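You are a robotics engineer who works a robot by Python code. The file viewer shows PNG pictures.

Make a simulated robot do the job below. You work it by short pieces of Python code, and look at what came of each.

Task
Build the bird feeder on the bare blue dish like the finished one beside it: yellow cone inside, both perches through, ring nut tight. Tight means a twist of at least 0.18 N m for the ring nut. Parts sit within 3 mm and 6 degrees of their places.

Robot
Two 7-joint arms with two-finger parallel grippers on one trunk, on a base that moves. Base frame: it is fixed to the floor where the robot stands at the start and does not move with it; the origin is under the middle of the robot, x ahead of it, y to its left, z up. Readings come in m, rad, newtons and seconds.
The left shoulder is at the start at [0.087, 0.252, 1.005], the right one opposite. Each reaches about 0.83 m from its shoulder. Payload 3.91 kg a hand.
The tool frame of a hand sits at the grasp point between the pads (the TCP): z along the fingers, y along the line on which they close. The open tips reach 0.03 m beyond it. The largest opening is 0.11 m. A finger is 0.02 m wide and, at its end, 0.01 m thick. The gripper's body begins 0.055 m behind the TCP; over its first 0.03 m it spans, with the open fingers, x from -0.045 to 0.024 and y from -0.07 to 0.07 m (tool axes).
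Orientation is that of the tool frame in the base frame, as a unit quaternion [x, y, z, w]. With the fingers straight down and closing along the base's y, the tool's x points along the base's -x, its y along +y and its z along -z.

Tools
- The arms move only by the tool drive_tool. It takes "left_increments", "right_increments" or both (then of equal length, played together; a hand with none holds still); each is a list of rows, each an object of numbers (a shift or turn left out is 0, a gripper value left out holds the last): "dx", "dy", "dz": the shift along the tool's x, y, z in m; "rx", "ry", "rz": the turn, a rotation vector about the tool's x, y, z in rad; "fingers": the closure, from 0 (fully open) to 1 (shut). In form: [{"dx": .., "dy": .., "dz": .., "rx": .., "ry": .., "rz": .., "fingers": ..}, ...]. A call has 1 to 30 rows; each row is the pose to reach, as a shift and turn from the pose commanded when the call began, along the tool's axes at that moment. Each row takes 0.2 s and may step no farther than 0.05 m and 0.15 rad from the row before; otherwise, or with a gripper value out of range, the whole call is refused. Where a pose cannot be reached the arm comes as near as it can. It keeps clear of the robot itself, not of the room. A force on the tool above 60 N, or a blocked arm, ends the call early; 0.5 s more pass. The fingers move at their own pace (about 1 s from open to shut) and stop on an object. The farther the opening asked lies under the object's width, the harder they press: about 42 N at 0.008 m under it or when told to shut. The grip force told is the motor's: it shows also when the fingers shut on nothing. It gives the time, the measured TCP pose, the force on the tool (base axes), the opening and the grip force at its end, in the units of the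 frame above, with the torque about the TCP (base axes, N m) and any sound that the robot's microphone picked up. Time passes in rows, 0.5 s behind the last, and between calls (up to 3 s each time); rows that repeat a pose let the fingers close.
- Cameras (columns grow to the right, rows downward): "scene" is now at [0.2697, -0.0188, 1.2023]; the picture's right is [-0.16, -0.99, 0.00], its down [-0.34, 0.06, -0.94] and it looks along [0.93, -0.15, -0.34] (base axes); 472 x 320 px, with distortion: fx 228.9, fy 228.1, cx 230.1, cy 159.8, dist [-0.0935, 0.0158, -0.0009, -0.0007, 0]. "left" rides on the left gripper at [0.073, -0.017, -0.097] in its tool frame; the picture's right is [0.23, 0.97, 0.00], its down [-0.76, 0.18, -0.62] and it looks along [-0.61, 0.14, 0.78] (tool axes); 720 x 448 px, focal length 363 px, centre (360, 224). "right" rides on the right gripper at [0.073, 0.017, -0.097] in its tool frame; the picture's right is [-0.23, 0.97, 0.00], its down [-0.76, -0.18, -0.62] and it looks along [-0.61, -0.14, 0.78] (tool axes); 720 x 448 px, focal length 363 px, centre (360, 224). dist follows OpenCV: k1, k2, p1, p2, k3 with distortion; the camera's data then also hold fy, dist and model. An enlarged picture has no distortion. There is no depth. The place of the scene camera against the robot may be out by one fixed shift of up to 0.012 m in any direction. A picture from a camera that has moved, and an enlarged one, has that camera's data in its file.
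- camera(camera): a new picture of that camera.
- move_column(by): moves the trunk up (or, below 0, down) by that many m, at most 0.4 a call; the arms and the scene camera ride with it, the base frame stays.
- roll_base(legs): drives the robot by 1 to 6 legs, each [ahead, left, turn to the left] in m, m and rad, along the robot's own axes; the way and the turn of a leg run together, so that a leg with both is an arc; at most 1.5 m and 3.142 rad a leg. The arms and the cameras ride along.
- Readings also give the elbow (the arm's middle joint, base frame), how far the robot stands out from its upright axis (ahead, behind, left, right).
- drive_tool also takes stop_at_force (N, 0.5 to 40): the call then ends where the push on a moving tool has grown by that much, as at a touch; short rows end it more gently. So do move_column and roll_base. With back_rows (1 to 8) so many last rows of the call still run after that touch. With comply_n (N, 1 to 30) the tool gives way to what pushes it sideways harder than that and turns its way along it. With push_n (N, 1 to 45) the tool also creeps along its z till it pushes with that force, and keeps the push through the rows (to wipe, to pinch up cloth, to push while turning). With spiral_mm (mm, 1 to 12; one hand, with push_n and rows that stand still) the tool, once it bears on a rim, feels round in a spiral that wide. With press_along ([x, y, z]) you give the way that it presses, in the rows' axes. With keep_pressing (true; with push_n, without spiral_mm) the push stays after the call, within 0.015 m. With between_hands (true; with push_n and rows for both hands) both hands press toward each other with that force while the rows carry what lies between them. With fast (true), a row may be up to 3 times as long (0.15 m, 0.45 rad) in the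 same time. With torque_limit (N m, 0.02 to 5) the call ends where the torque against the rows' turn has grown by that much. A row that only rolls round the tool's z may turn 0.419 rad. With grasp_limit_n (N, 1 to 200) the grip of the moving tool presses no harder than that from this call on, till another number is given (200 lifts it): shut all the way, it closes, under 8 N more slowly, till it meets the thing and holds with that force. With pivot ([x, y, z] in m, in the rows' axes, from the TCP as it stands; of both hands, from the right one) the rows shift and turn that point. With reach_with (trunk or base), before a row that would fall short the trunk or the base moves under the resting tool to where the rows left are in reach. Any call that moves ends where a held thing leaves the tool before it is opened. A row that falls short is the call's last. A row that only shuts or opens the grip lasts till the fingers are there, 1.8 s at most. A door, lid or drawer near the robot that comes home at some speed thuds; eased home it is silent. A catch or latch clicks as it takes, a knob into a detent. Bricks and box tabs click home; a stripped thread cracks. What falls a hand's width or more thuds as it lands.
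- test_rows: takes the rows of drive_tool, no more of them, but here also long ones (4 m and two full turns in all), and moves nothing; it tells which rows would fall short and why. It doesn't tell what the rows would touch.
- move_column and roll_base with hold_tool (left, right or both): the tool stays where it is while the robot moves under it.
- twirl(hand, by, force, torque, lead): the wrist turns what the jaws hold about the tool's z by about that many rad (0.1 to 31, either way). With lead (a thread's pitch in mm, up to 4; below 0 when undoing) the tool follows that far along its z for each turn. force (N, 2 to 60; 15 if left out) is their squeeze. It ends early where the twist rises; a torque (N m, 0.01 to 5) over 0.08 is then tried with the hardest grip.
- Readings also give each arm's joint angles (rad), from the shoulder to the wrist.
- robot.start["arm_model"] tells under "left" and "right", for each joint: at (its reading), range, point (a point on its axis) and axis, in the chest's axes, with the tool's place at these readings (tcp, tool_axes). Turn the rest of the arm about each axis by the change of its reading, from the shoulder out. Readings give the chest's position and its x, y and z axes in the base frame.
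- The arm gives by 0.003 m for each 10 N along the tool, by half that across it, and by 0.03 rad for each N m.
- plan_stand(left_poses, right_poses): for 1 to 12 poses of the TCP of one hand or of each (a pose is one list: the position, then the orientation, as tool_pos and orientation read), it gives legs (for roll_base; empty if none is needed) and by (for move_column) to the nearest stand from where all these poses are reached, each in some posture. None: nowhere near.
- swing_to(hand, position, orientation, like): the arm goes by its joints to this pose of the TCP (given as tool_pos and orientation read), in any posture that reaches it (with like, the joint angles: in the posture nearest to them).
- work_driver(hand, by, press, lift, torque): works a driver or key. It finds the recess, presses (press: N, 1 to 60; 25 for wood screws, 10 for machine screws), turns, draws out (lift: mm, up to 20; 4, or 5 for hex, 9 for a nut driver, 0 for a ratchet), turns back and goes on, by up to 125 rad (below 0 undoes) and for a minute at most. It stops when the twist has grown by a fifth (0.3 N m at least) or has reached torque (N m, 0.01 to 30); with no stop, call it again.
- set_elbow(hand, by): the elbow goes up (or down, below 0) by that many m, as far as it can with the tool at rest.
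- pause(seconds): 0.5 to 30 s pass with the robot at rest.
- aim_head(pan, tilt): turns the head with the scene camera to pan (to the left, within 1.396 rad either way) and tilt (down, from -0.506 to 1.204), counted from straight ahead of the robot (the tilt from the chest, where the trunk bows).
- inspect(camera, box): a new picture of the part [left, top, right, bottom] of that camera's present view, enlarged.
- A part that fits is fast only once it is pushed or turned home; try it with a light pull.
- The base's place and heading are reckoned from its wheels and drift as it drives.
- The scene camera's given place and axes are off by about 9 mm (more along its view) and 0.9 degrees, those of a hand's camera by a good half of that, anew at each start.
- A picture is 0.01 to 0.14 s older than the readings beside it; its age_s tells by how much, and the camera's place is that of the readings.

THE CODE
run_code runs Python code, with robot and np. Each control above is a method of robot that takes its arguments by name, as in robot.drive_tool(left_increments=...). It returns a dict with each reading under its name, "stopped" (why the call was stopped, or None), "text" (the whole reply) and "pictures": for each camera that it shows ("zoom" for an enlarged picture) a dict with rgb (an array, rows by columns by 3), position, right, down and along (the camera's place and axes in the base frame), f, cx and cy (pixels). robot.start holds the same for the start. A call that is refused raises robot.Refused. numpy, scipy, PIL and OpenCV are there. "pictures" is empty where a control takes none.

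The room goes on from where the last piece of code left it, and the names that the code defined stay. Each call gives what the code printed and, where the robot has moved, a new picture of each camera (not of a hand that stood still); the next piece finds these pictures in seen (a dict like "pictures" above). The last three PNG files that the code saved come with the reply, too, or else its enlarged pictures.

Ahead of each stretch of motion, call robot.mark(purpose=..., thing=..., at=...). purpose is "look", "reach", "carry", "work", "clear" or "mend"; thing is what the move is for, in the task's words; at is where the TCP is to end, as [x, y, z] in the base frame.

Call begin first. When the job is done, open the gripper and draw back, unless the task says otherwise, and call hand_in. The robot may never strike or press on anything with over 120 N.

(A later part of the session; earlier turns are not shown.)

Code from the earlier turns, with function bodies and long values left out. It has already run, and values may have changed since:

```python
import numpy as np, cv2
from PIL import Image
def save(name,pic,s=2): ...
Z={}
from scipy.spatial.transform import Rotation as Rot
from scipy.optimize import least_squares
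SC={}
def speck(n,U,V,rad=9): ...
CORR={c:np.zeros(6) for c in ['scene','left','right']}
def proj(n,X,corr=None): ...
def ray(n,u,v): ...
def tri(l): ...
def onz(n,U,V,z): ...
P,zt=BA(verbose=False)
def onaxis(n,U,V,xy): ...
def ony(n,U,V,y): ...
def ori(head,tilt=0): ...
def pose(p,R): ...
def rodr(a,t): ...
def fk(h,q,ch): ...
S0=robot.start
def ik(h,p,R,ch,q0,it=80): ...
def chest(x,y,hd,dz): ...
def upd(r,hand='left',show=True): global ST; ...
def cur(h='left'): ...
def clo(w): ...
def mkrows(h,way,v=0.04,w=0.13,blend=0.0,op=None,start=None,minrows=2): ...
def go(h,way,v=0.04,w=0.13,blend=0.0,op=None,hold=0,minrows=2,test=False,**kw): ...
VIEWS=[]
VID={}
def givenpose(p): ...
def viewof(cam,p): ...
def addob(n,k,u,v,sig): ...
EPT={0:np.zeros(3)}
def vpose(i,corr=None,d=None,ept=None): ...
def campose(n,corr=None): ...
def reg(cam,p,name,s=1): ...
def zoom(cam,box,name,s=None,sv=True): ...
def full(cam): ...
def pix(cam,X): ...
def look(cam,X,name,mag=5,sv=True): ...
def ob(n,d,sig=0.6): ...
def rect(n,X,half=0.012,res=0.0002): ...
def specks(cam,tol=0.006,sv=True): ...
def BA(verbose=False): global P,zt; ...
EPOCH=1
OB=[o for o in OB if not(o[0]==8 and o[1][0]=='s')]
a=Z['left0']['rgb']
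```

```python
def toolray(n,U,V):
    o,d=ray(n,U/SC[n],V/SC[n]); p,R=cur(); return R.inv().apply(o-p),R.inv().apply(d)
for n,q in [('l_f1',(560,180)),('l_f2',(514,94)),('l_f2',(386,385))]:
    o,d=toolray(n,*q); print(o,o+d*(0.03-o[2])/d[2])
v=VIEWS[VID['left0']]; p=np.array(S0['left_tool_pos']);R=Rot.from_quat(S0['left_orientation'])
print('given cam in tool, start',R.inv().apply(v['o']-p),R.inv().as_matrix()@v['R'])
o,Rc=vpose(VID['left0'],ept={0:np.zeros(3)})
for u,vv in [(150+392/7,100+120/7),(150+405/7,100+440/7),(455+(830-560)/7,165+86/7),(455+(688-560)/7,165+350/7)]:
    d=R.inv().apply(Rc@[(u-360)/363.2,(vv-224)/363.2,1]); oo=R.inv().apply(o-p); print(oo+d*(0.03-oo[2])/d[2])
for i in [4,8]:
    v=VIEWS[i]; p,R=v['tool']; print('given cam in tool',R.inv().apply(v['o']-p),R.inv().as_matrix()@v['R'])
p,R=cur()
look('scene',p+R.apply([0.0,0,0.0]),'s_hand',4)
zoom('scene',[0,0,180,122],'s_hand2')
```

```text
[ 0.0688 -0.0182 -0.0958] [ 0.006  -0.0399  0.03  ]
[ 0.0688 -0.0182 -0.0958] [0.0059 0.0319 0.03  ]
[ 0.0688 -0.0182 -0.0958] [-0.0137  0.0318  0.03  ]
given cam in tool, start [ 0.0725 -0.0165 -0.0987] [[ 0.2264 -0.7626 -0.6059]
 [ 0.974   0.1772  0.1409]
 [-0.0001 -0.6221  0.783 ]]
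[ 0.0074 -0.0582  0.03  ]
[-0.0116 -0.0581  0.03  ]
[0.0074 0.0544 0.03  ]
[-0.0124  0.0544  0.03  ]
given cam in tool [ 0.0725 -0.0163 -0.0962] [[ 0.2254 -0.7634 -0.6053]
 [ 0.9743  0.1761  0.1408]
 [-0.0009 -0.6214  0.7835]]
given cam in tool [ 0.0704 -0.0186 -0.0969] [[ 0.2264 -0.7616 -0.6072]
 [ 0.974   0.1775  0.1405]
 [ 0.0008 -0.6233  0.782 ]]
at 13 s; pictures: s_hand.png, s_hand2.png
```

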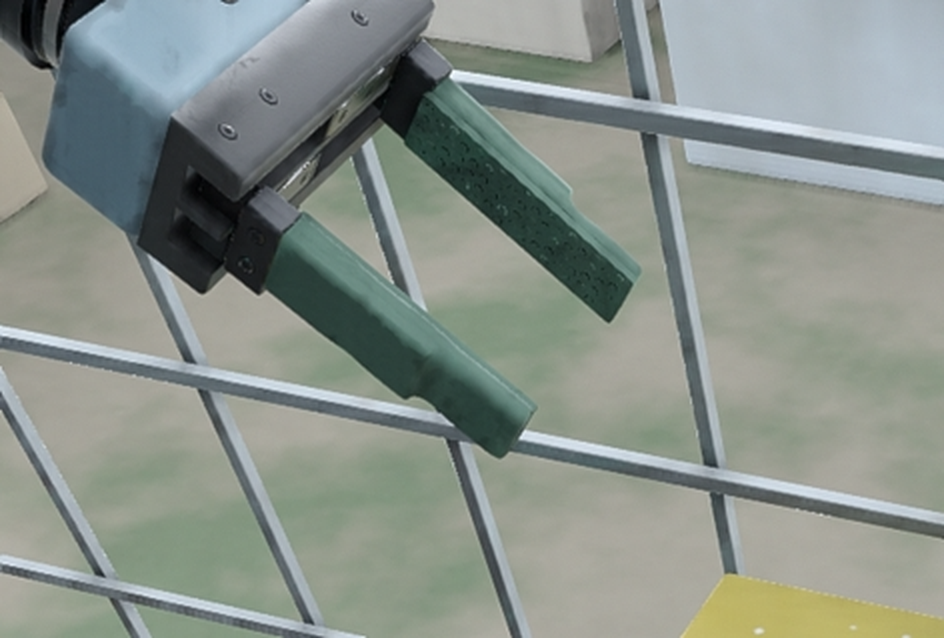

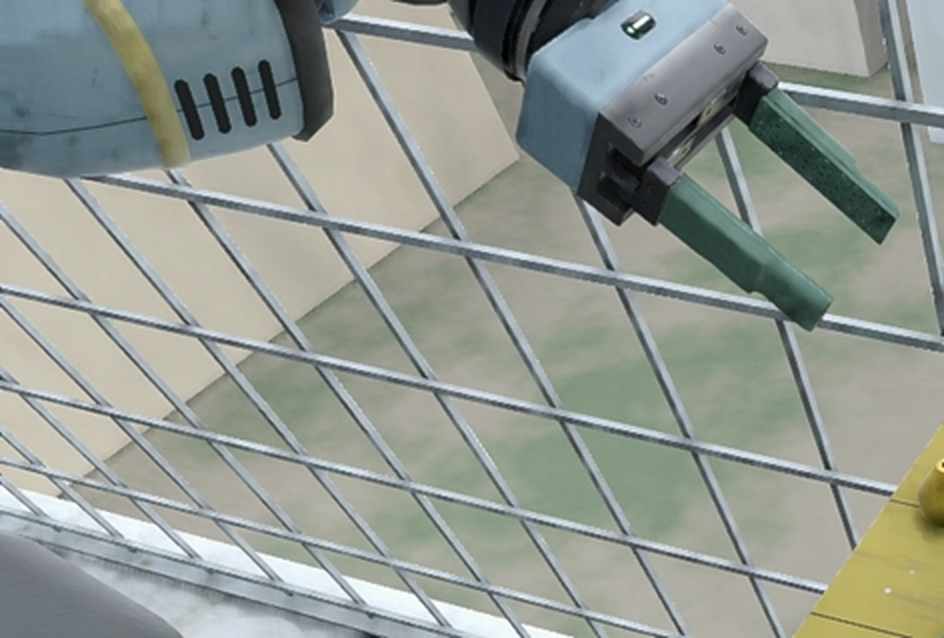

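```python
import inspect as _i
NM=np.array([0.0728,-0.017,-0.097]); _r=np.array([0.2264,0.974,0]);_r/=np.linalg.norm(_r); _a=np.array([-0.6062,0.1408,0.7828]); _a-=_r*(_a@_r); _a/=np.linalg.norm(_a)
NR=np.array([_r,np.cross(_a,_r),_a]).T
MIR=np.diag([1,-1,1.]); NOM={'left':(NM,NR),'right':(MIR@NM,MIR@NR@np.diag([-1,1,1.]))}
def fuse(v):
    if v['cam']=='scene' or 'o0' in v: return
    v['o0'],v['R0']=v['o'],v['R']; p,R=v['tool']; n,nr=NOM[v['cam']]
    v['R']=Rot.from_matrix([v['R0'],R.as_matrix()@nr]).mean([2,1]).as_matrix(); v['o']=0.5*(v['o0']+p+v['R']@nr.T@n)
for v in VIEWS: fuse(v)
def viewof(cam,p):
    o,R=givenpose(p)
    for i,v in enumerate(VIEWS):
        if v['cam']==cam and v['ep']==EPOCH and np.abs(v.get('o0',v['o'])-o).max()<2.5e-4 and np.abs(v.get('R0',v['R'])-R).max()<5e-4: return i
    VIEWS.append(dict(cam=cam,o=o,R=R,ep=EPOCH,d=np.zeros(6),tool=None if cam=='scene' else cur(cam))); fuse(VIEWS[-1]); return len(VIEWS)-1
def mount(h,corr=None):
    c=(corr or CORR)[h]; n,nr=NOM[h]; return n+nr@c[:3], nr@cv2.Rodrigues(c[3:])[0]
def toolof(i,corr=None,d=None):
    o,R=vpose(i,corr,d); m,mr=mount(VIEWS[i]['cam'],corr); Rt=R@mr.T; return o-Rt@m,Rt
def nrm(n,U,V): p=Z[n]; return np.array([(U/SC[n]-p['cx'])/p['f'],(V/SC[n]-p['cy'])/p['f'],1])
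FR=np.array([nrm('l_f1',560,180),nrm('l_f2',514,94),nrm('l_f2',386,385)]+[nrm('left0',*q) for q in [(150+392/7,100+120/7),(150+405/7,100+440/7),(455+270/7,165+86/7),(455+128/7,165+350/7)]])
SF=np.array([nrm('s_hand',633,281),nrm('s_hand',610,323)])
def fingpts(corr):
    m,mr=mount('left',corr); d=FR@mr.T; return m+d*((0.03-m[2])/d[:,2])[:,None]
def ex_f(Pp,corr,z,D):
    F=fingpts(corr); r=[(F[0,1]+F[1,1])/2/0.00015,(F[1,0]+F[2,0])/2/0.0002,F[3:,1].mean()/0.0002,F[3:,0].mean()/0.0003,((F[5,1]+F[6,1]-F[3,1]-F[4,1])/2-(F[1,1]-F[0,1])-0.0402)/0.0004]
    p,Rt=toolof(8,corr,D[8]); o,R=vpose(7,corr,D[7]); q=(np.array([[0.0097,-0.0357,0.03],[-0.0097,-0.0357,0.03]])@Rt.T+p-o)@R
    return np.r_[r,((q[:,:2]/q[:,2:]-SF[:,:2])/0.001).ravel(),(Pp['rodt']-Pp['rodb'])[:2]/0.0003]
EXTRA=[ex_f]
def BA(verbose=False):
    global P,zt
    issp=lambda k:(k[0]=='s' and k[1].isdigit())
    names=sorted({o[1] for o in OB if len({q[0] for q in OB if q[1]==o[1]})>1 or issp(o[1])}); obs=[o for o in OB if o[1] in names]
    def init(k):
        if k in P: return P[k]
        A=np.zeros((3,3));b=np.zeros(3)
        for o in obs:
            if o[1]==k:
                c,R=vpose(o[0]); d=R@[o[2],o[3],1]; d/=np.linalg.norm(d); M=np.eye(3)-np.outer(d,d); A+=M;b+=M@c
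        if issp(k): A[2,2]+=1; b[2]+=zt
        return np.linalg.solve(A,b)
    X0=np.array([init(k) for k in names]); cams=list(CORR); vs=sorted({o[0] for o in obs}); eps=[e for e in EPT if e!=EPOCH]
    vi=np.array([vs.index(o[0]) for o in obs]); pi=np.array([names.index(o[1]) for o in obs]); M=np.array([o[2:5] for o in obs])
    tb=[i for i,k in enumerate(names) if issp(k) or k.startswith('rb')]
    k1=18+6*len(vs); k0=k1+3*len(eps); cache={}
    SD=np.array([[.0008]*3+[.001]*3 if VIEWS[v]['cam']=='scene' else [.0006]*3+[.001]*3 for v in vs])
    def f(x,det=False):
        corr={c:x[6*i:6*i+6] for i,c in enumerate(cams)}; D=x[18:k1].reshape(-1,6); ept={e:x[k1+3*i:k1+3*i+3] for i,e in enumerate(eps)}; ept[EPOCH]=np.zeros(3)
        X=x[k0+1:].reshape(-1,3); ps=[]
        for i,v in enumerate(vs):
            key=(v,corr[VIEWS[v]['cam']].tobytes(),D[i].tobytes(),ept[VIEWS[v]['ep']].tobytes())
            if key not in cache: cache[key]=vpose(v,corr,D[i],ept)
            ps.append(cache[key])
        O=np.array([p[0] for p in ps]); RR=np.array([p[1] for p in ps])
        q=np.einsum('ni,nij->nj',X[pi]-O[vi],RR[vi]); e=(q[:,:2]/q[:,2:]-M[:,:2])/M[:,2:]
        if det: print('bad',[(obs[j][:2],e[j].round(1).tolist()) for j in range(len(obs)) if np.abs(e[j]).max()>3.5])
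        r=[e.ravel(),(X[tb,2]-x[k0])/0.0001,(D/SD).ravel()]
        for c in cams:
            s=([0.008,0.008,0.01],0.011) if c=='scene' else ([0.0025,0.0025,0.0045],0.0055); r+=[corr[c][:3]/s[0],corr[c][3:]/s[1]]
        for ee in eps: r.append(ept[ee]/0.03)
        for g in EXTRA: r.append(np.atleast_1d(g(dict(zip(names,X)),corr,x[k0],dict(zip(vs,D)))))
        if det: print('extra',r[-1].round(1))
        return np.concatenate(r)
    x0=np.r_[np.concatenate([CORR[c] for c in cams]),np.concatenate([VIEWS[v]['d'] for v in vs]),np.array([EPT[e] for e in eps]).ravel(),zt,X0.ravel()]
    s=least_squares(f,x0,loss='soft_l1',f_scale=2.5,x_scale=0.001,max_nfev=25); r=f(s.x,True); sd=np.sqrt(np.diag(np.linalg.inv(s.jac.T@s.jac)))
    for i,c in enumerate(cams): CORR[c]=s.x[6*i:6*i+6]; print(c,CORR[c],'sd',sd[6*i:6*i+6])
    for i,v in enumerate(vs): VIEWS[v]['d']=s.x[18+6*i:24+6*i]
    print('view d rms',np.sqrt((s.x[18:k1].reshape(-1,6)**2).mean(0)),'last',VIEWS[vs[-1]]['d'])
    for i,e in enumerate(eps): EPT[e]=s.x[k1+3*i:k1+3*i+3]
    zt=s.x[k0]; print('zt',round(zt,4),round(sd[k0],4),'rms',np.sqrt((r**2).mean()).round(2))
    P=dict(zip(names,s.x[k0+1:].reshape(-1,3)))
    for i,k in enumerate(names):
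        if verbose is True or (verbose and k in verbose): print(k,P[k],sd[k0+1+3*i:k0+4+3*i])
BA(['cone','rodb','rodt','knob','rNL','rFL']); print(fingpts(CORR)); print(toolof(8),cur()[0])
```

```text
bad [((2, 's1'), [-1.3, -5.5]), ((2, 's2'), [-1.1, -4.6]), ((2, 's5'), [-0.4, 3.9]), ((2, 's6'), [-1.2, 4.2]), ((2, 's8'), [-2.2, 6.3]), ((2, 's9'), [-1.5, 3.9]), ((1, 's9'), [0.5, 5.1]), ((1, 's6'), [0.8, 5.8]), ((1, 's8'), [1.7, 6.1]), ((1, 's4'), [0.7, 6.5]), ((1, 's5'), [0.8, 6.9]), ((2, 's12'), [-0.4, -3.8]), ((2, 's13'), [-2.7, -14.0]), ((1, 's13'), [-11.1, 2.5]), ((2, 's19'), [0.6, 5.2]), ((1, 'p1L'), [-6.7, 2.4]), ((1, 'p2L'), [-4.3, 1.6]), ((5, 's13'), [11.5, 1.3]), ((5, 's14'), [5.2, 0.2]), ((5, 's19'), [-4.4, 0.7])]
extra [ -1.2  -0.3  -0.5   0.6  -4.7  -9.3 -13.  -10.2 -13.6   0.4   0.3]
scene [ 0.0068  0.0087  0.0029 -0.014  -0.0037 -0.0132] sd [0.001  0.0026 0.002  0.0009 0.0013 0.0011]
left [ 0.002  -0.0006  0.0082 -0.0016  0.0042  0.0055] sd [0.0002 0.0004 0.0023 0.0013 0.0011 0.0015]
right [-0.0034 -0.0071  0.0204 -0.0023  0.0062 -0.0007] sd [0.0014 0.0041 0.0094 0.0021 0.0015 0.0015]
view d rms [0.0016 0.0099 0.0137 0.003  0.0012 0.0017] last [-0.0037  0.0033 -0.0064 -0.0003 -0.0001 -0.0013]
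zt 0.7947 0.0036 rms 4.6
cone [ 0.7835 -0.0033  0.8255] [0.0021 0.0015 0.0036]
knob [ 0.6997 -0.107   0.8431] [0.0019 0.0013 0.0035]
rFL [ 0.5568 -0.1993  0.8764] [0.0016 0.0013 0.0035]
rNL [ 0.5003 -0.1994  0.8759] [0.0016 0.0012 0.0035]
rodb [ 0.7342 -0.2907  0.8082] [0.0021 0.0014 0.0037]
rodt [ 0.7343 -0.2906  1.0354] [0.0021 0.0014 0.0032]
[[ 0.0094 -0.0344  0.03  ]
 [ 0.0092  0.0341  0.03  ]
 [-0.0094  0.0339  0.03  ]
 [ 0.0095 -0.0535  0.03  ]
 [-0.0085 -0.0534  0.03  ]
 [ 0.0092  0.0533  0.03  ]
 [-0.0094  0.0533  0.03  ]]
(array([0.7694, 0.0421, 0.976 ]), array([[-0.0092, -1.    , -0.0005],
       [-0.6413,  0.0063, -0.7673],
       [ 0.7673, -0.0067, -0.6413]])) [0.7647 0.0362 0.972 ]
at 13 s; pictures: none, as the robot has not moved
```

```python
for i in [1,2]:
    v=VIEWS[i]; h=v['cam']; v['tool']=(np.array(S0[h+'_tool_pos']),Rot.from_quat(S0[h+'_orientation'])); v['o']=v.pop('o0'); v['R']=v.pop('R0'); fuse(v)
for v in VIEWS: v['d']=np.zeros(6)
CORR['right']=np.array([-0.002,0.0015,0.006,-0.0042,0.0047,-0.0011])
print(VID['s_hand'],len(VIEWS))
BA(['cone','rodb','rodt','knob','rNL','rFL']); print(fingpts(CORR)); print(toolof(8),cur()[0])
```

```text
7 9
bad []
extra [-0.1 -0.9  0.2  0.1  0.2 -0.4  0.8 -1.6 -0.1  0.1  0.2]
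scene [ 0.0065  0.0109  0.0032 -0.012  -0.0039 -0.0134] sd [0.0007 0.0007 0.0007 0.0008 0.0011 0.001 ]
left [ 0.0026  0.0001  0.0011 -0.0048  0.0023  0.0031] sd [0.0002 0.0002 0.0005 0.0009 0.001  0.0012]
right [ 0.0004  0.0003  0.0068 -0.0046  0.004  -0.0007] sd [0.0009 0.0008 0.0008 0.001  0.0012 0.0013]
view d rms [0.0005 0.0003 0.0005 0.0006 0.0003 0.0003] last [ 0.0003  0.      0.0002 -0.0005 -0.0004  0.0001]
zt 0.7977 0.0007 rms 0.5
cone [ 0.78   -0.005   0.8279] [0.0006 0.0006 0.0008]
knob [ 0.6967 -0.1079  0.8456] [0.0006 0.0006 0.0007]
rFL [ 0.5548 -0.1991  0.8783] [0.0007 0.0007 0.0008]
rNL [ 0.499  -0.1994  0.8778] [0.0007 0.0007 0.0007]
rodb [ 0.7309 -0.2894  0.8117] [0.001  0.0008 0.001 ]
rodt [ 0.7309 -0.2894  1.0359] [0.001  0.0007 0.0006]
[[ 0.0097 -0.036   0.03  ]
 [ 0.0096  0.036   0.03  ]
 [-0.01    0.0359  0.03  ]
 [ 0.0097 -0.0561  0.03  ]
 [-0.0093 -0.056   0.03  ]
 [ 0.0097  0.0562  0.03  ]
 [-0.01    0.0562  0.03  ]]
(array([0.7652, 0.037 , 0.9709]), array([[-0.0105, -0.9999, -0.0012],
       [-0.6413,  0.0077, -0.7673],
       [ 0.7672, -0.0073, -0.6413]])) [0.7647 0.0362 0.972 ]
at 13 s; pictures: none, as the robot has not moved
```

```python
def circ(c,r,n=[0,0,1],N=40):
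    n=np.array(n,float); n/=np.linalg.norm(n); a=np.cross(n,[0.3,0.5,0.1]); a/=np.linalg.norm(a); b=np.cross(n,a); t=np.linspace(0,2*np.pi,N,endpoint=False)
    return np.array(c)+r*(np.outer(np.cos(t),a)+np.outer(np.sin(t),b))
def seg(a,b,N=15): return np.linspace(np.array(a),np.array(b),N)
def over(n,sets,name=None):
    s=SC[n]; a=Z[n]['rgb']; a=np.array(Image.fromarray(a).resize((int(a.shape[1]*s),int(a.shape[0]*s)),Image.LANCZOS)); cols=[(255,0,0),(0,0,255),(255,0,255),(0,255,255),(255,255,255),(0,255,0)]
    for i,X in enumerate(sets):
        for u,v in proj(n,np.atleast_2d(X))*s-0.5:
            if abs(u)<5000 and abs(v)<5000: cv2.circle(a,(int(round(u*8)),int(round(v*8))),10,cols[i%6],-1,cv2.LINE_AA,3)
    Image.fromarray(a).save((name or n+'_o')+'.png')
c=P['cone']; print(np.linalg.norm(onz('l_cone2',250,438,zt+.011)-onz('l_cone2',591,438,zt+.011)),np.linalg.norm(onz('l_cone2',396,392,c[2])-onz('l_cone2',461,392,c[2])))
look('scene',c-[0,0,.015],'cone2',8)
S=[circ([c[0],c[1],zt],0.022),circ([c[0],c[1],zt+0.012],0.022),circ(c,0.007)]
for n in ['cone0','cone2','l_cone2']: over(n,S)
```

```text
0.04419620530591523 0.007886635574099892
at 13 s; pictures: cone0_o.png, cone2_o.png, l_cone2_o.png
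```

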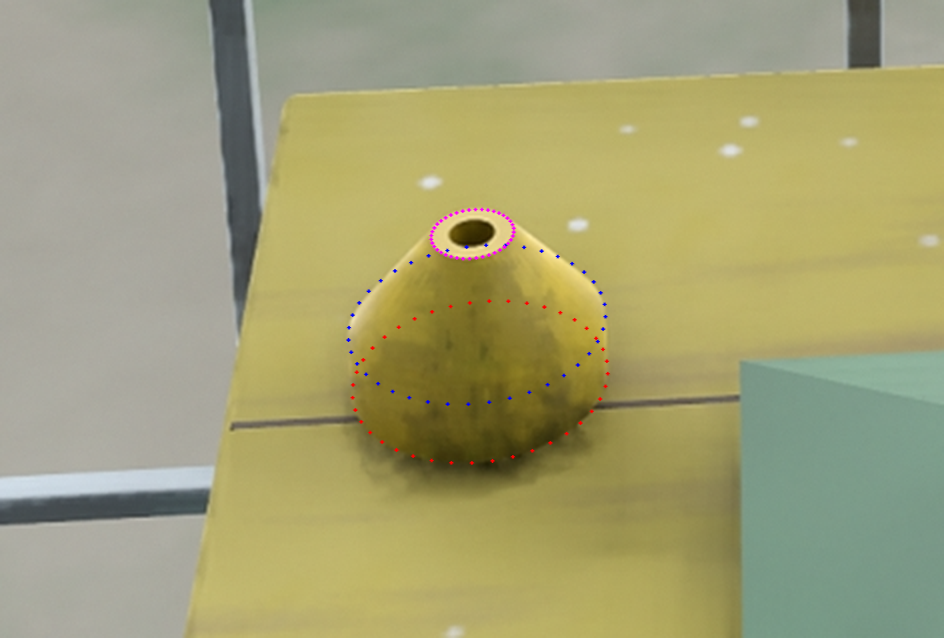

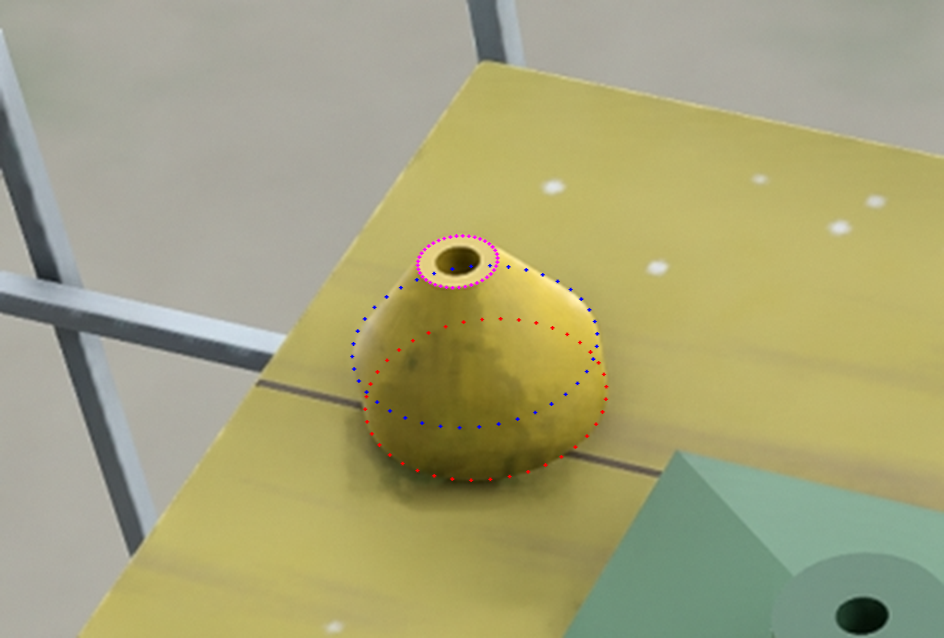

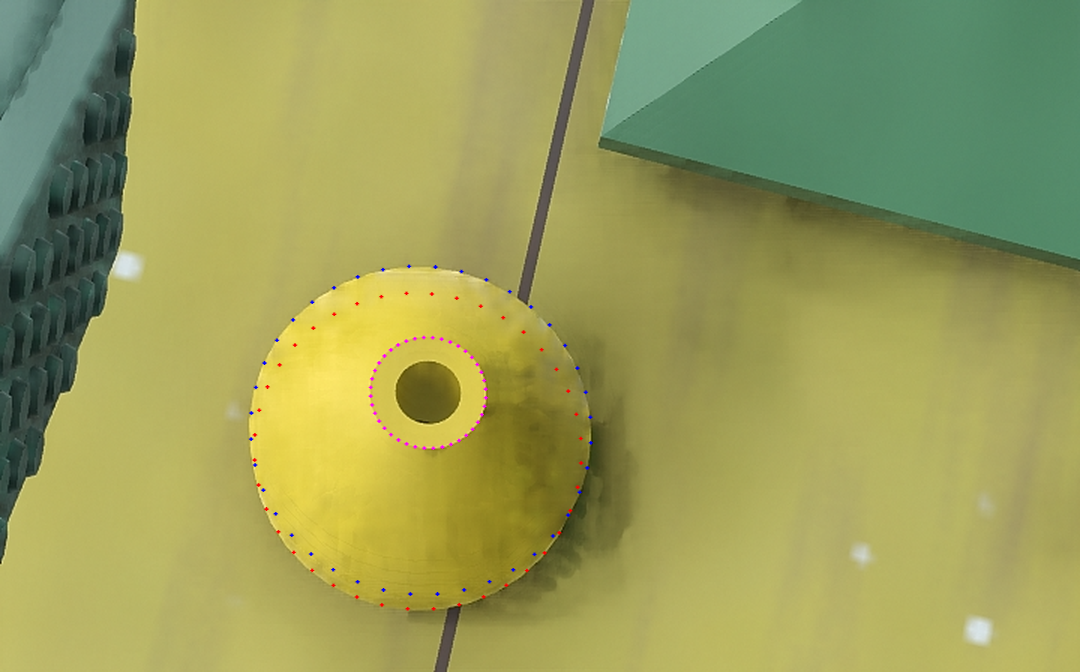

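```python
EST={}
def setvis(h,i):
    p,R=toolof(i); EST[h]=(p,Rot.from_matrix(R))
setvis('left',8)
def est(h='left'): return EST.get(h) or cur(h)
def ang(R,Rn): return np.degrees((R*Rn.inv()).as_rotvec()).round(2)
def go(h,way,v=0.04,w=0.13,blend=0.0,op=None,hold=0,minrows=2,test=False,then=None,**kw):
    rows=mkrows(h,way,v,w,blend,op,start=est(h),minrows=minrows); rows+= [dict(rows[-1])]*hold
    if then is not None: rows+=[dict(rows[-1],fingers=clo(then))]
    if test: print(len(rows),robot.test_rows(**{h+'_increments':rows})['text']); return
    r=upd(robot.drive_tool(**{h+'_increments':rows},**kw),h); p,R=cur(h)
    p0,R0=est(h); l=rows[-1]; pt=p0+R0.apply([l['dx'],l['dy'],l['dz']]); Rt=R0*Rot.from_rotvec([l['rx'],l['ry'],l['rz']])
    print('  read-target mm',((p-pt)*1000).round(1),'deg',ang(R,Rt))
    EST[h]=(p,R) if (r['stopped'] or np.linalg.norm(p-pt)>0.004) else (0.65*pt+0.35*p,Rot.concatenate([R,Rt]).mean())
    return r
def grip(h,w,**kw): return upd(robot.drive_tool(**{h+'_increments':[{'fingers':clo(w)}]},**kw),h)
def locate(cam,i=None):
    i=VID[cam+'_full'] if i is None else i; obs=[o for o in OB if o[0]==i and o[1] in P]
    X=np.array([P[o[1]] for o in obs]).reshape(-1,3); M=np.array([o[2:5] for o in obs]).reshape(-1,3)
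    def f(d):
        o,R=vpose(i,None,d); q=(X-o)@R; return np.r_[((q[:,:2]/q[:,2:]-M[:,:2])/M[:,2:]).ravel(),d/np.array([.0006]*3+[.001]*3)]
    s=least_squares(f,np.zeros(6),loss='soft_l1',f_scale=2.5,x_scale=0.001); VIEWS[i]['d']=s.x; print('locate',i,len(obs),s.x,'max res',np.abs(s.fun).max().round(1))
    if cam!='scene':
        p0,R0=est(cam); setvis(cam,i); print('  vision-est mm',((est(cam)[0]-p0)*1000).round(2),ang(est(cam)[1],R0),'tool',est(cam)[0])
RC=ori(90,-50); CORN=np.array([-0.01,0,0.03])
gC=np.array([P['cone'][0],P['cone'][1]-0.0005,zt+0.002])-RC.apply(CORN); print(gC)
robot.mark(purpose='reach',thing='yellow cone',at=gC.tolist())
go('left',[(gC+[0,0.006,0.05],RC),(gC+[0,0,0.014],RC,0.02)],v=0.03,blend=1)
specks('left',tol=0.004); locate('left')
look('left',P['cone'],'l_cone3',3)
look('scene',est()[0]+[0,0.02,0.06],'s_hand3',2.6)
```

```text
[0.78   0.011  0.8266]
t 14.9 stopped: None {"left joints allow a turn about the tool's z of": [1.396, -4.887]}
  left [0.7808, 0.0113, 0.841] [-0.64, 0.641, -0.302, -0.298] F [-0.1, 0.1, 0.2] T [-0.01, -0.01, 0.03] open 0.0698 grip 0.0 q [1.747, 1.101, -1.478, 1.154, -0.707, 1.166, -1.583]
  read-target mm [0.8 0.3 0.4] deg [-0.2  -0.33  0.06]
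left view 9 [('s12', [-2.9, -2.9]), ('s4', [0.4, -2.0]), ('s5', [0.6, -2.2])]
locate 9 3 [-0.0002  0.0004  0.0023 -0.0006 -0.0008  0.0003] max res 3.9
  vision-est mm [-0.38  0.51 -1.71] [-0.03 -0.15  0.04] tool [0.7799 0.0116 0.839 ]
at 15 s; pictures: scene, left, l_cone3.png, s_hand3.png
```

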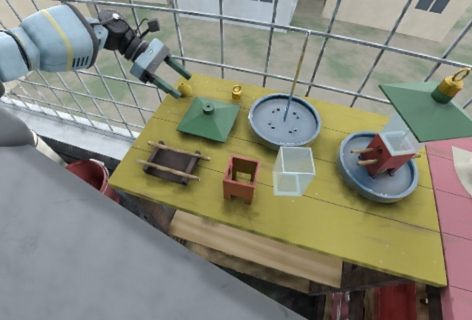

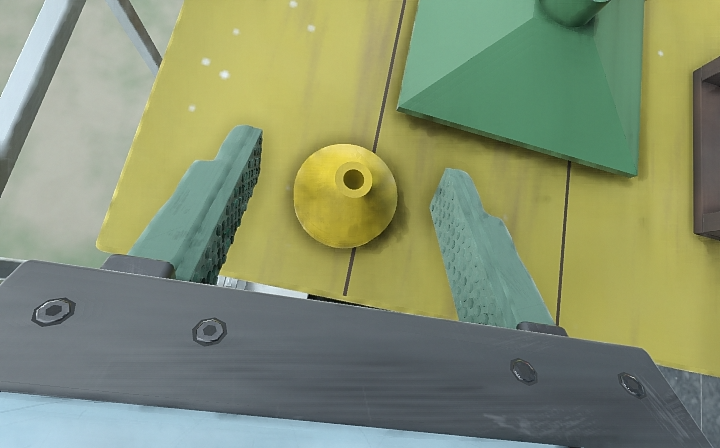

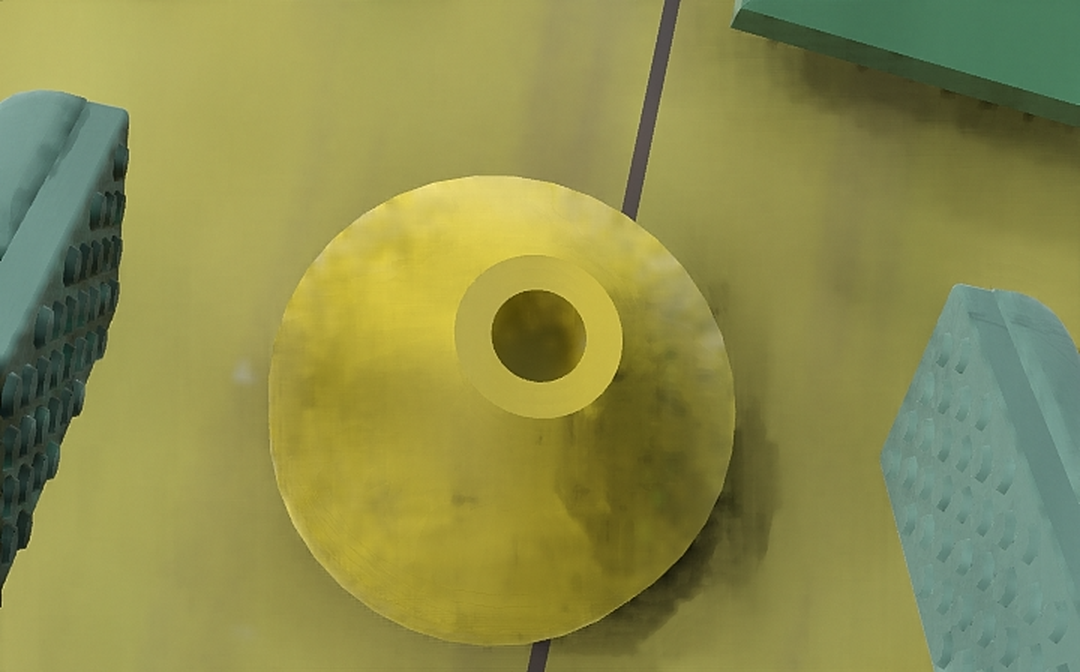

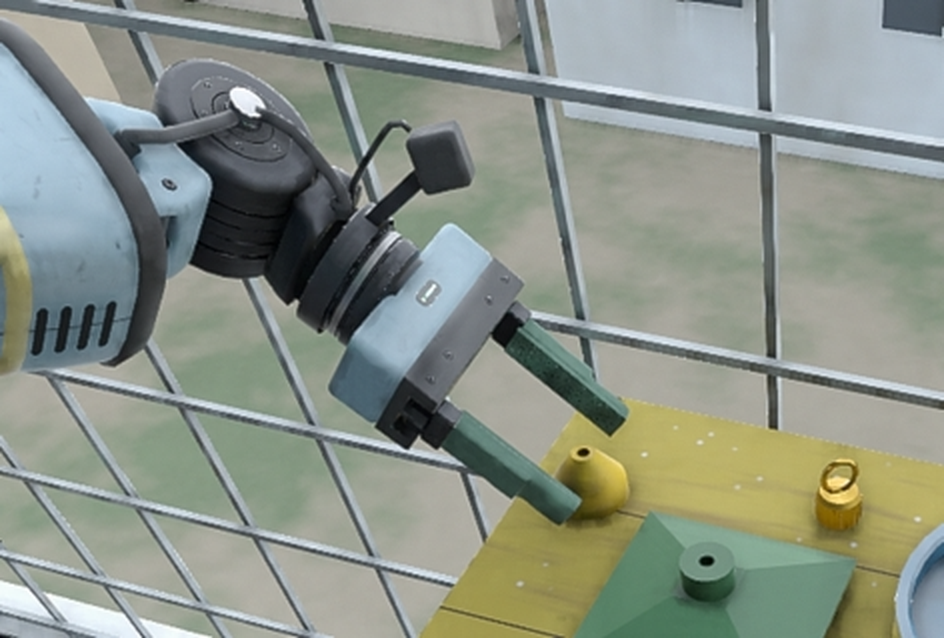

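```python
NS=[30]
def newspecks(n,l):
    for q in l:
        X=onz(n,*q,zt)
        if min(np.linalg.norm(X-v) for v in P.values())>0.005: P['s%d'%NS[0]]=X; NS[0]+=1
def dedupe():
    global OB
    OB=list({(o[0],o[1]):o for o in OB}.values())
newspecks('cone2',[(840,228),(876,201),(760,179),(553,187)]); newspecks('l_nut2',[(262,354),(77,296)]); newspecks('l_red2',[(10,246),(60,443)]); newspecks('dish2',[(438,30)]); newspecks('nut1',[(412,275)])
specks('scene',tol=0.003); specks('left',tol=0.005); dedupe()
ob('l_cone3',dict(cone=(539,335.5),gFL=(738,8))); ob('cone2',dict(cone=(457.5,261))); ob('s_hand3',dict(knob=(707,561.5)),0.4)
BA(['cone','rodb','rodt']); setvis('left',9); print(est()[0],ang(est()[1],RC),VIEWS[9]['o0']-VIEWS[9]['o'])
```

```text
scene view 7 [('s1', [-0.0, -0.0]), ('s12', [-0.0, -0.0]), ('s13', [0.0, 0.0]), ('s14', [-0.0, -0.0]), ('s15', [-0.1, -0.1]), ('s19', [-0.1, -0.1]), ('s2', [0.0, -0.1]), ('s3', [0.1, -0.0]), ('s4', [0.1, -0.0]), ('s5', [0.1, -0.0]), ('s6', [-0.0, -0.1]), ('s8', [0.0, -0.1]), ('s9', [0.0, -0.1]), ('s30', [0.0, 0.0]), ('s31', [-0.2, -0.0]), ('s32', [-0.1, -0.1]), ('s36', [-0.1, 0.0])]
left view 9 [('s12', [-0.0, -0.0]), ('s4', [-0.0, -0.0]), ('s30', [0.0, 0.0]), ('s31', [-0.2, 0.0]), ('s32', [-0.1, 0.0])]
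bad []
extra [-0.1 -1.   0.2  0.1  0.1 -0.3  0.7 -1.5 -0.1  0.1  0.3]
scene [ 0.0062  0.0105  0.0034 -0.012  -0.0035 -0.0133] sd [0.0006 0.0007 0.0007 0.0007 0.0011 0.0009]
left [ 0.0027  0.0001  0.0014 -0.0048  0.0017  0.0034] sd [0.0002 0.0002 0.0004 0.0008 0.0009 0.0011]
right [ 0.0009  0.0003  0.0065 -0.0046  0.0037 -0.0004] sd [0.0008 0.0008 0.0008 0.001  0.0012 0.0013]
view d rms [0.0004 0.0004 0.0007 0.0005 0.0004 0.0003] last [ 0.0001  0.0002  0.0013 -0.0004 -0.0007  0.0001]
zt 0.7987 0.0006 rms 0.51
cone [ 0.7798 -0.0052  0.829 ] [0.0005 0.0005 0.0006]
rodb [ 0.7307 -0.289   0.8128] [0.0009 0.0007 0.001 ]
rodt [ 0.7307 -0.2889  1.0365] [0.0008 0.0006 0.0006]
[0.7798 0.0116 0.8401] [-0.14 -0.31  0.08] [-0.0008  0.0003  0.0004]
at 15 s; pictures: 166_zoom.png, 167_zoom.png, 168_zoom.png
```

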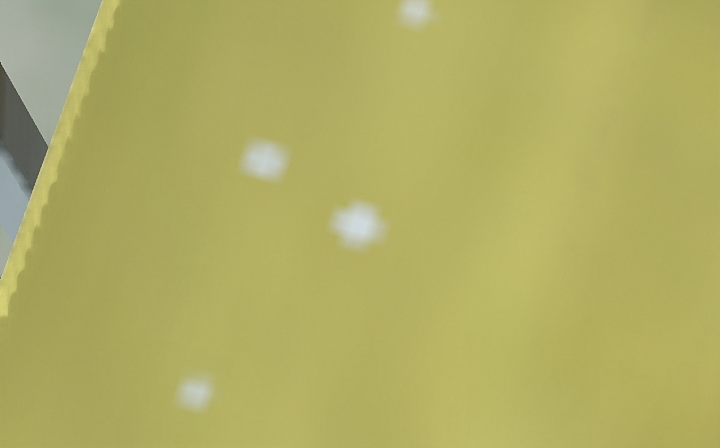

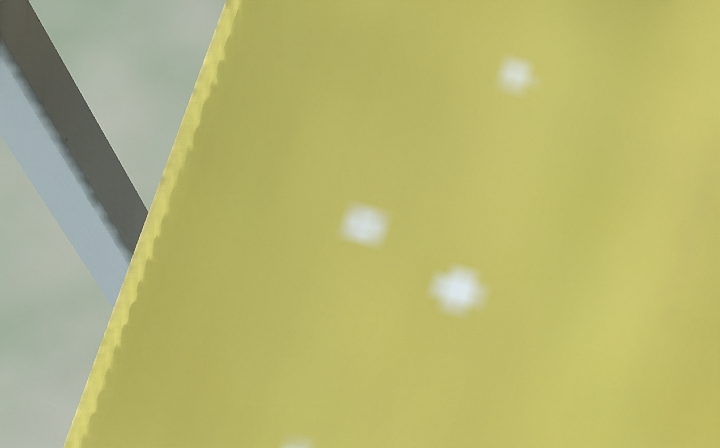

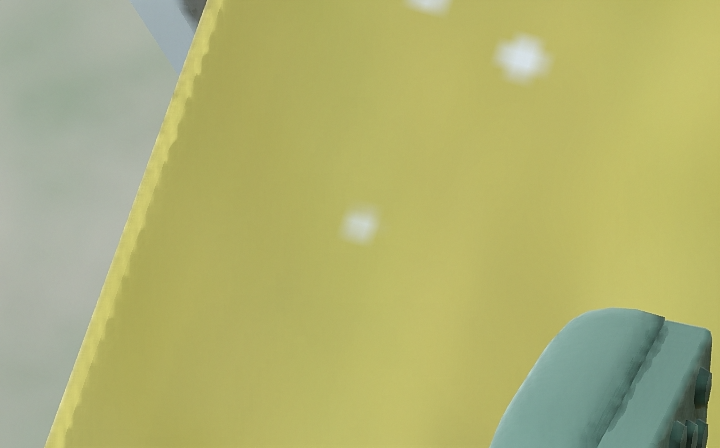

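```python
gC=np.array([P['cone'][0],P['cone'][1]-0.0005,zt+0.002])-RC.apply(CORN)
go('left',[(gC,RC)],v=0.006,op=0.056)
grip('left',0.0,grasp_limit_n=20)
specks('left',tol=0.004); locate('left')
look('left',P['cone']-[0,0,0.01],'l_cone4',3.2)
c=P['cone']; over('l_cone4',[circ([c[0],c[1],zt],0.022),circ([c[0],c[1],zt+0.012],0.022),circ(c,0.007),circ(c,0.004)],'l_cone4')
```

```text
t 16.2 stopped: None {"left joints allow a turn about the tool's z of": [1.396, -4.887]}
  left [0.7803, 0.0102, 0.8288] [0.642, -0.641, 0.298, 0.298] F [-0.5, 0.0, -0.6] T [-0.02, 0.0, -0.02] open 0.0561 grip 0.0 q [1.754, 1.084, -1.522, 1.131, -0.682, 1.154, -1.609]
  read-target mm [ 0.5 -0.7  1.1] deg [0.17 0.03 0.07]
t 17.6 stopped: None {'left_mean force': [0.1, -0.04, 0.1], 'right_mean force': [-0.05, -0.15, 0.03], "left joints allow a turn about the tool's z of": [1.396, -4.887]}
  left [0.7802, 0.0103, 0.8287] [0.642, -0.641, 0.298, 0.298] F [1.1, 0.5, 0.1] T [0.02, -0.02, 0.03] open 0.0418 grip 20.1 q [1.752, 1.086, -1.522, 1.131, -0.682, 1.154, -1.609]
left view 10 [('s1', [0.1, 1.2]), ('s12', [0.6, 1.3]), ('s2', [0.1, 1.2]), ('s3', [0.2, 1.2]), ('s30', [0.3, 1.1]), ('s31', [0.3, 1.1]), ('s32', [0.3, 1.1]), ('s4', [0.3, 1.2])]
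locate 10 8 [ 0.0001 -0.001   0.0005  0.001   0.0018  0.0007] max res 1.8
  vision-est mm [ 0.12 -0.16  0.15] [ 0.01  0.12 -0.02] tool [0.7801 0.0105 0.8282]
at 18 s; pictures: scene, left, l_cone4.png
```

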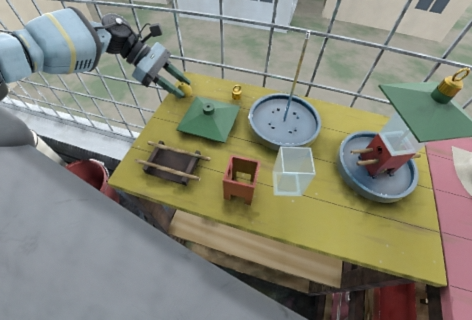

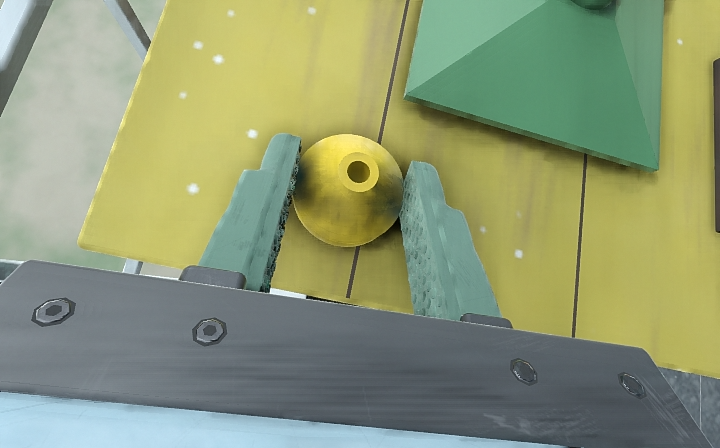

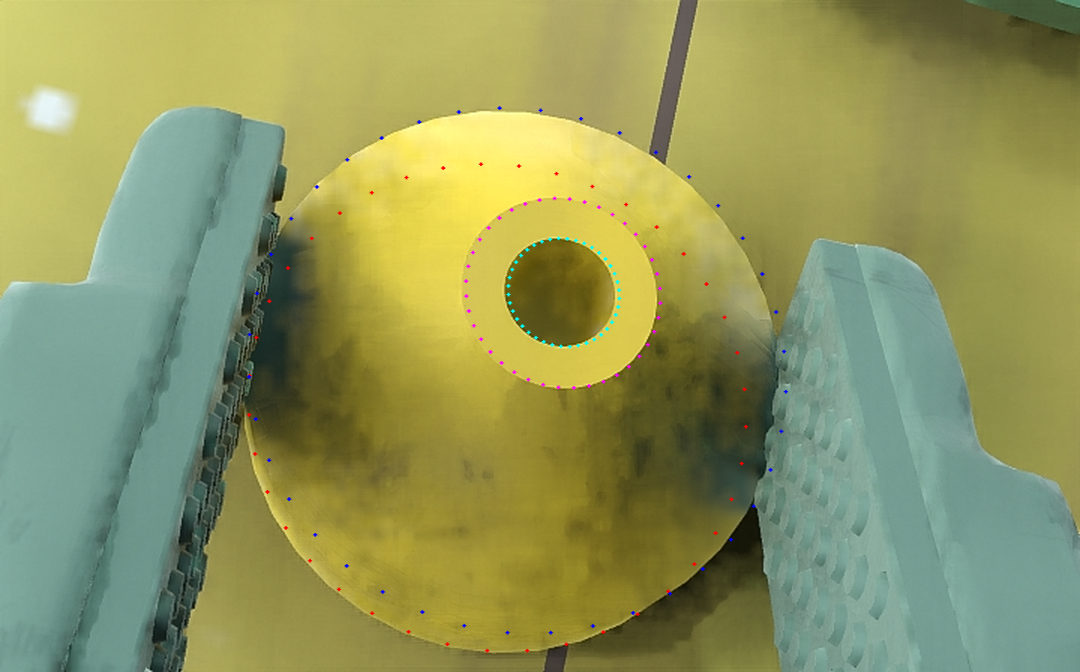

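```python
p,R=est(); coneB=R.inv().apply(np.array([P['cone'][0]+0.0003,P['cone'][1],zt])-p); coneA=R.inv().apply([0,0,1]); print(coneB,coneA)
tg=P['rodt']+[0,0,0.012]-RC.apply(coneB)
robot.mark(purpose='carry',thing='yellow cone',at=(P['rodb']-RC.apply(coneB)).tolist())
go('left',[(p+[0,0,0.06],RC,0.03),(tg+[0.012,0.09,0.012],RC),(tg+[0,0.02,0.012],RC,0.025),(tg,RC,0.012)],blend=1.3)
specks('left',tol=0.004); locate('left')
p,R=est(); cb=p+R.apply(coneB); ca=R.apply(coneA); print(cb,ca,P['rodt'])
S=[circ(cb,0.022,ca),circ(cb+0.012*ca,0.022,ca),circ(cb+0.0303*ca,0.007,ca),seg(P['rodb'],P['rodt'],60)]
look('left',cb-[0,0,0.03],'l_cone5',2.5); over('l_cone5',S,'l_cone5')
look('scene',cb,'s_cone5',6); over('s_cone5',S,'s_cone5')
```

```text
[-0.0125 -0.0001  0.031 ] [ 0.765   0.0024 -0.644 ]
t 21.3 stopped: None {"left joints allow a turn about the tool's z of": [2.443, -4.363]}
  left [0.7308, -0.2734, 1.0789] [0.642, -0.641, 0.298, 0.298] F [-0.2, 0.8, 0.6] T [0.02, 0.0, 0.01] open 0.0418 grip 20.5 q [2.278, 0.754, -1.546, 1.545, -0.969, 0.977, -0.623]
  read-target mm [ 0.1 -0.2  0.9] deg [0.17 0.03 0.07]
left view 11 [('s19', [2.2, 1.6])]
locate 11 1 [ 0.0013 -0.0007 -0.0003  0.0008  0.0016 -0.0002] max res 2.2
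  vision-est mm [-1.73  0.06  1.14] [-0.02  0.17  0.03] tool [ 0.729  -0.2732  1.0795]
[ 0.729  -0.2889  1.05  ] [0.0008 0.0004 1.    ] [ 0.7307 -0.2889  1.0365]
at 21 s; pictures: scene, left, l_cone5.png, s_cone5.png
```

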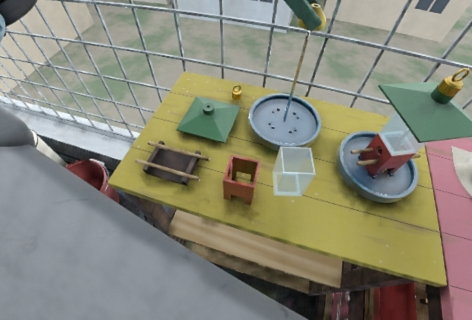

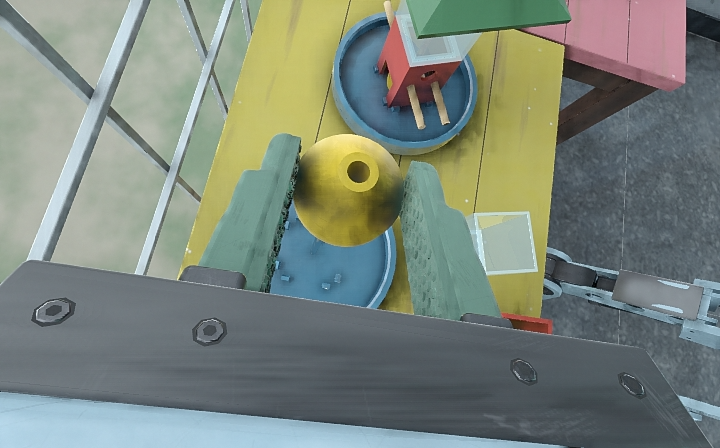

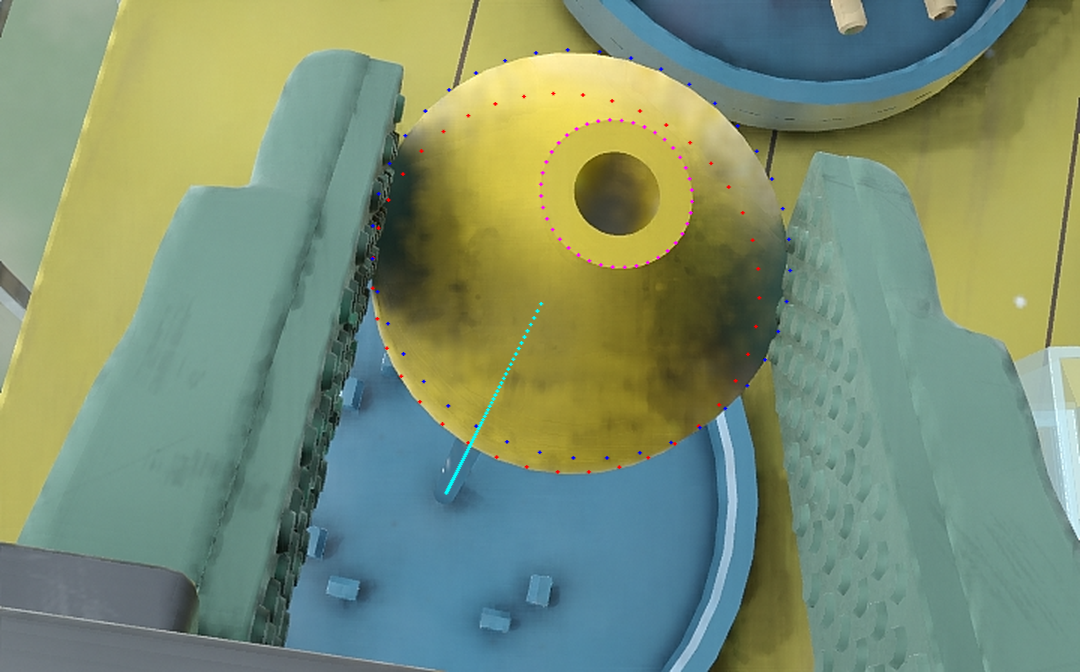

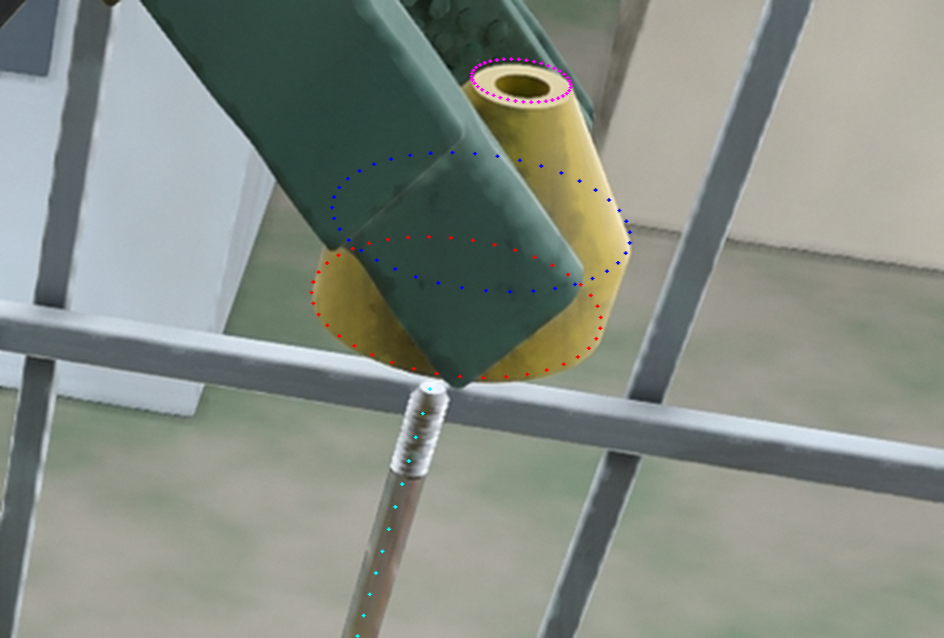

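```python
look('left',(P['tNL']+P['tFR'])/2,'l_tube5',5); look('left',P['rodb']+[0,0.01,0],'l_dish5',6); look('left',(P['mA']+P['mp2'])/2,'l_model5',4.5)
```

```text
at 21 s; pictures: l_tube5.png, l_dish5.png, l_model5.png
```

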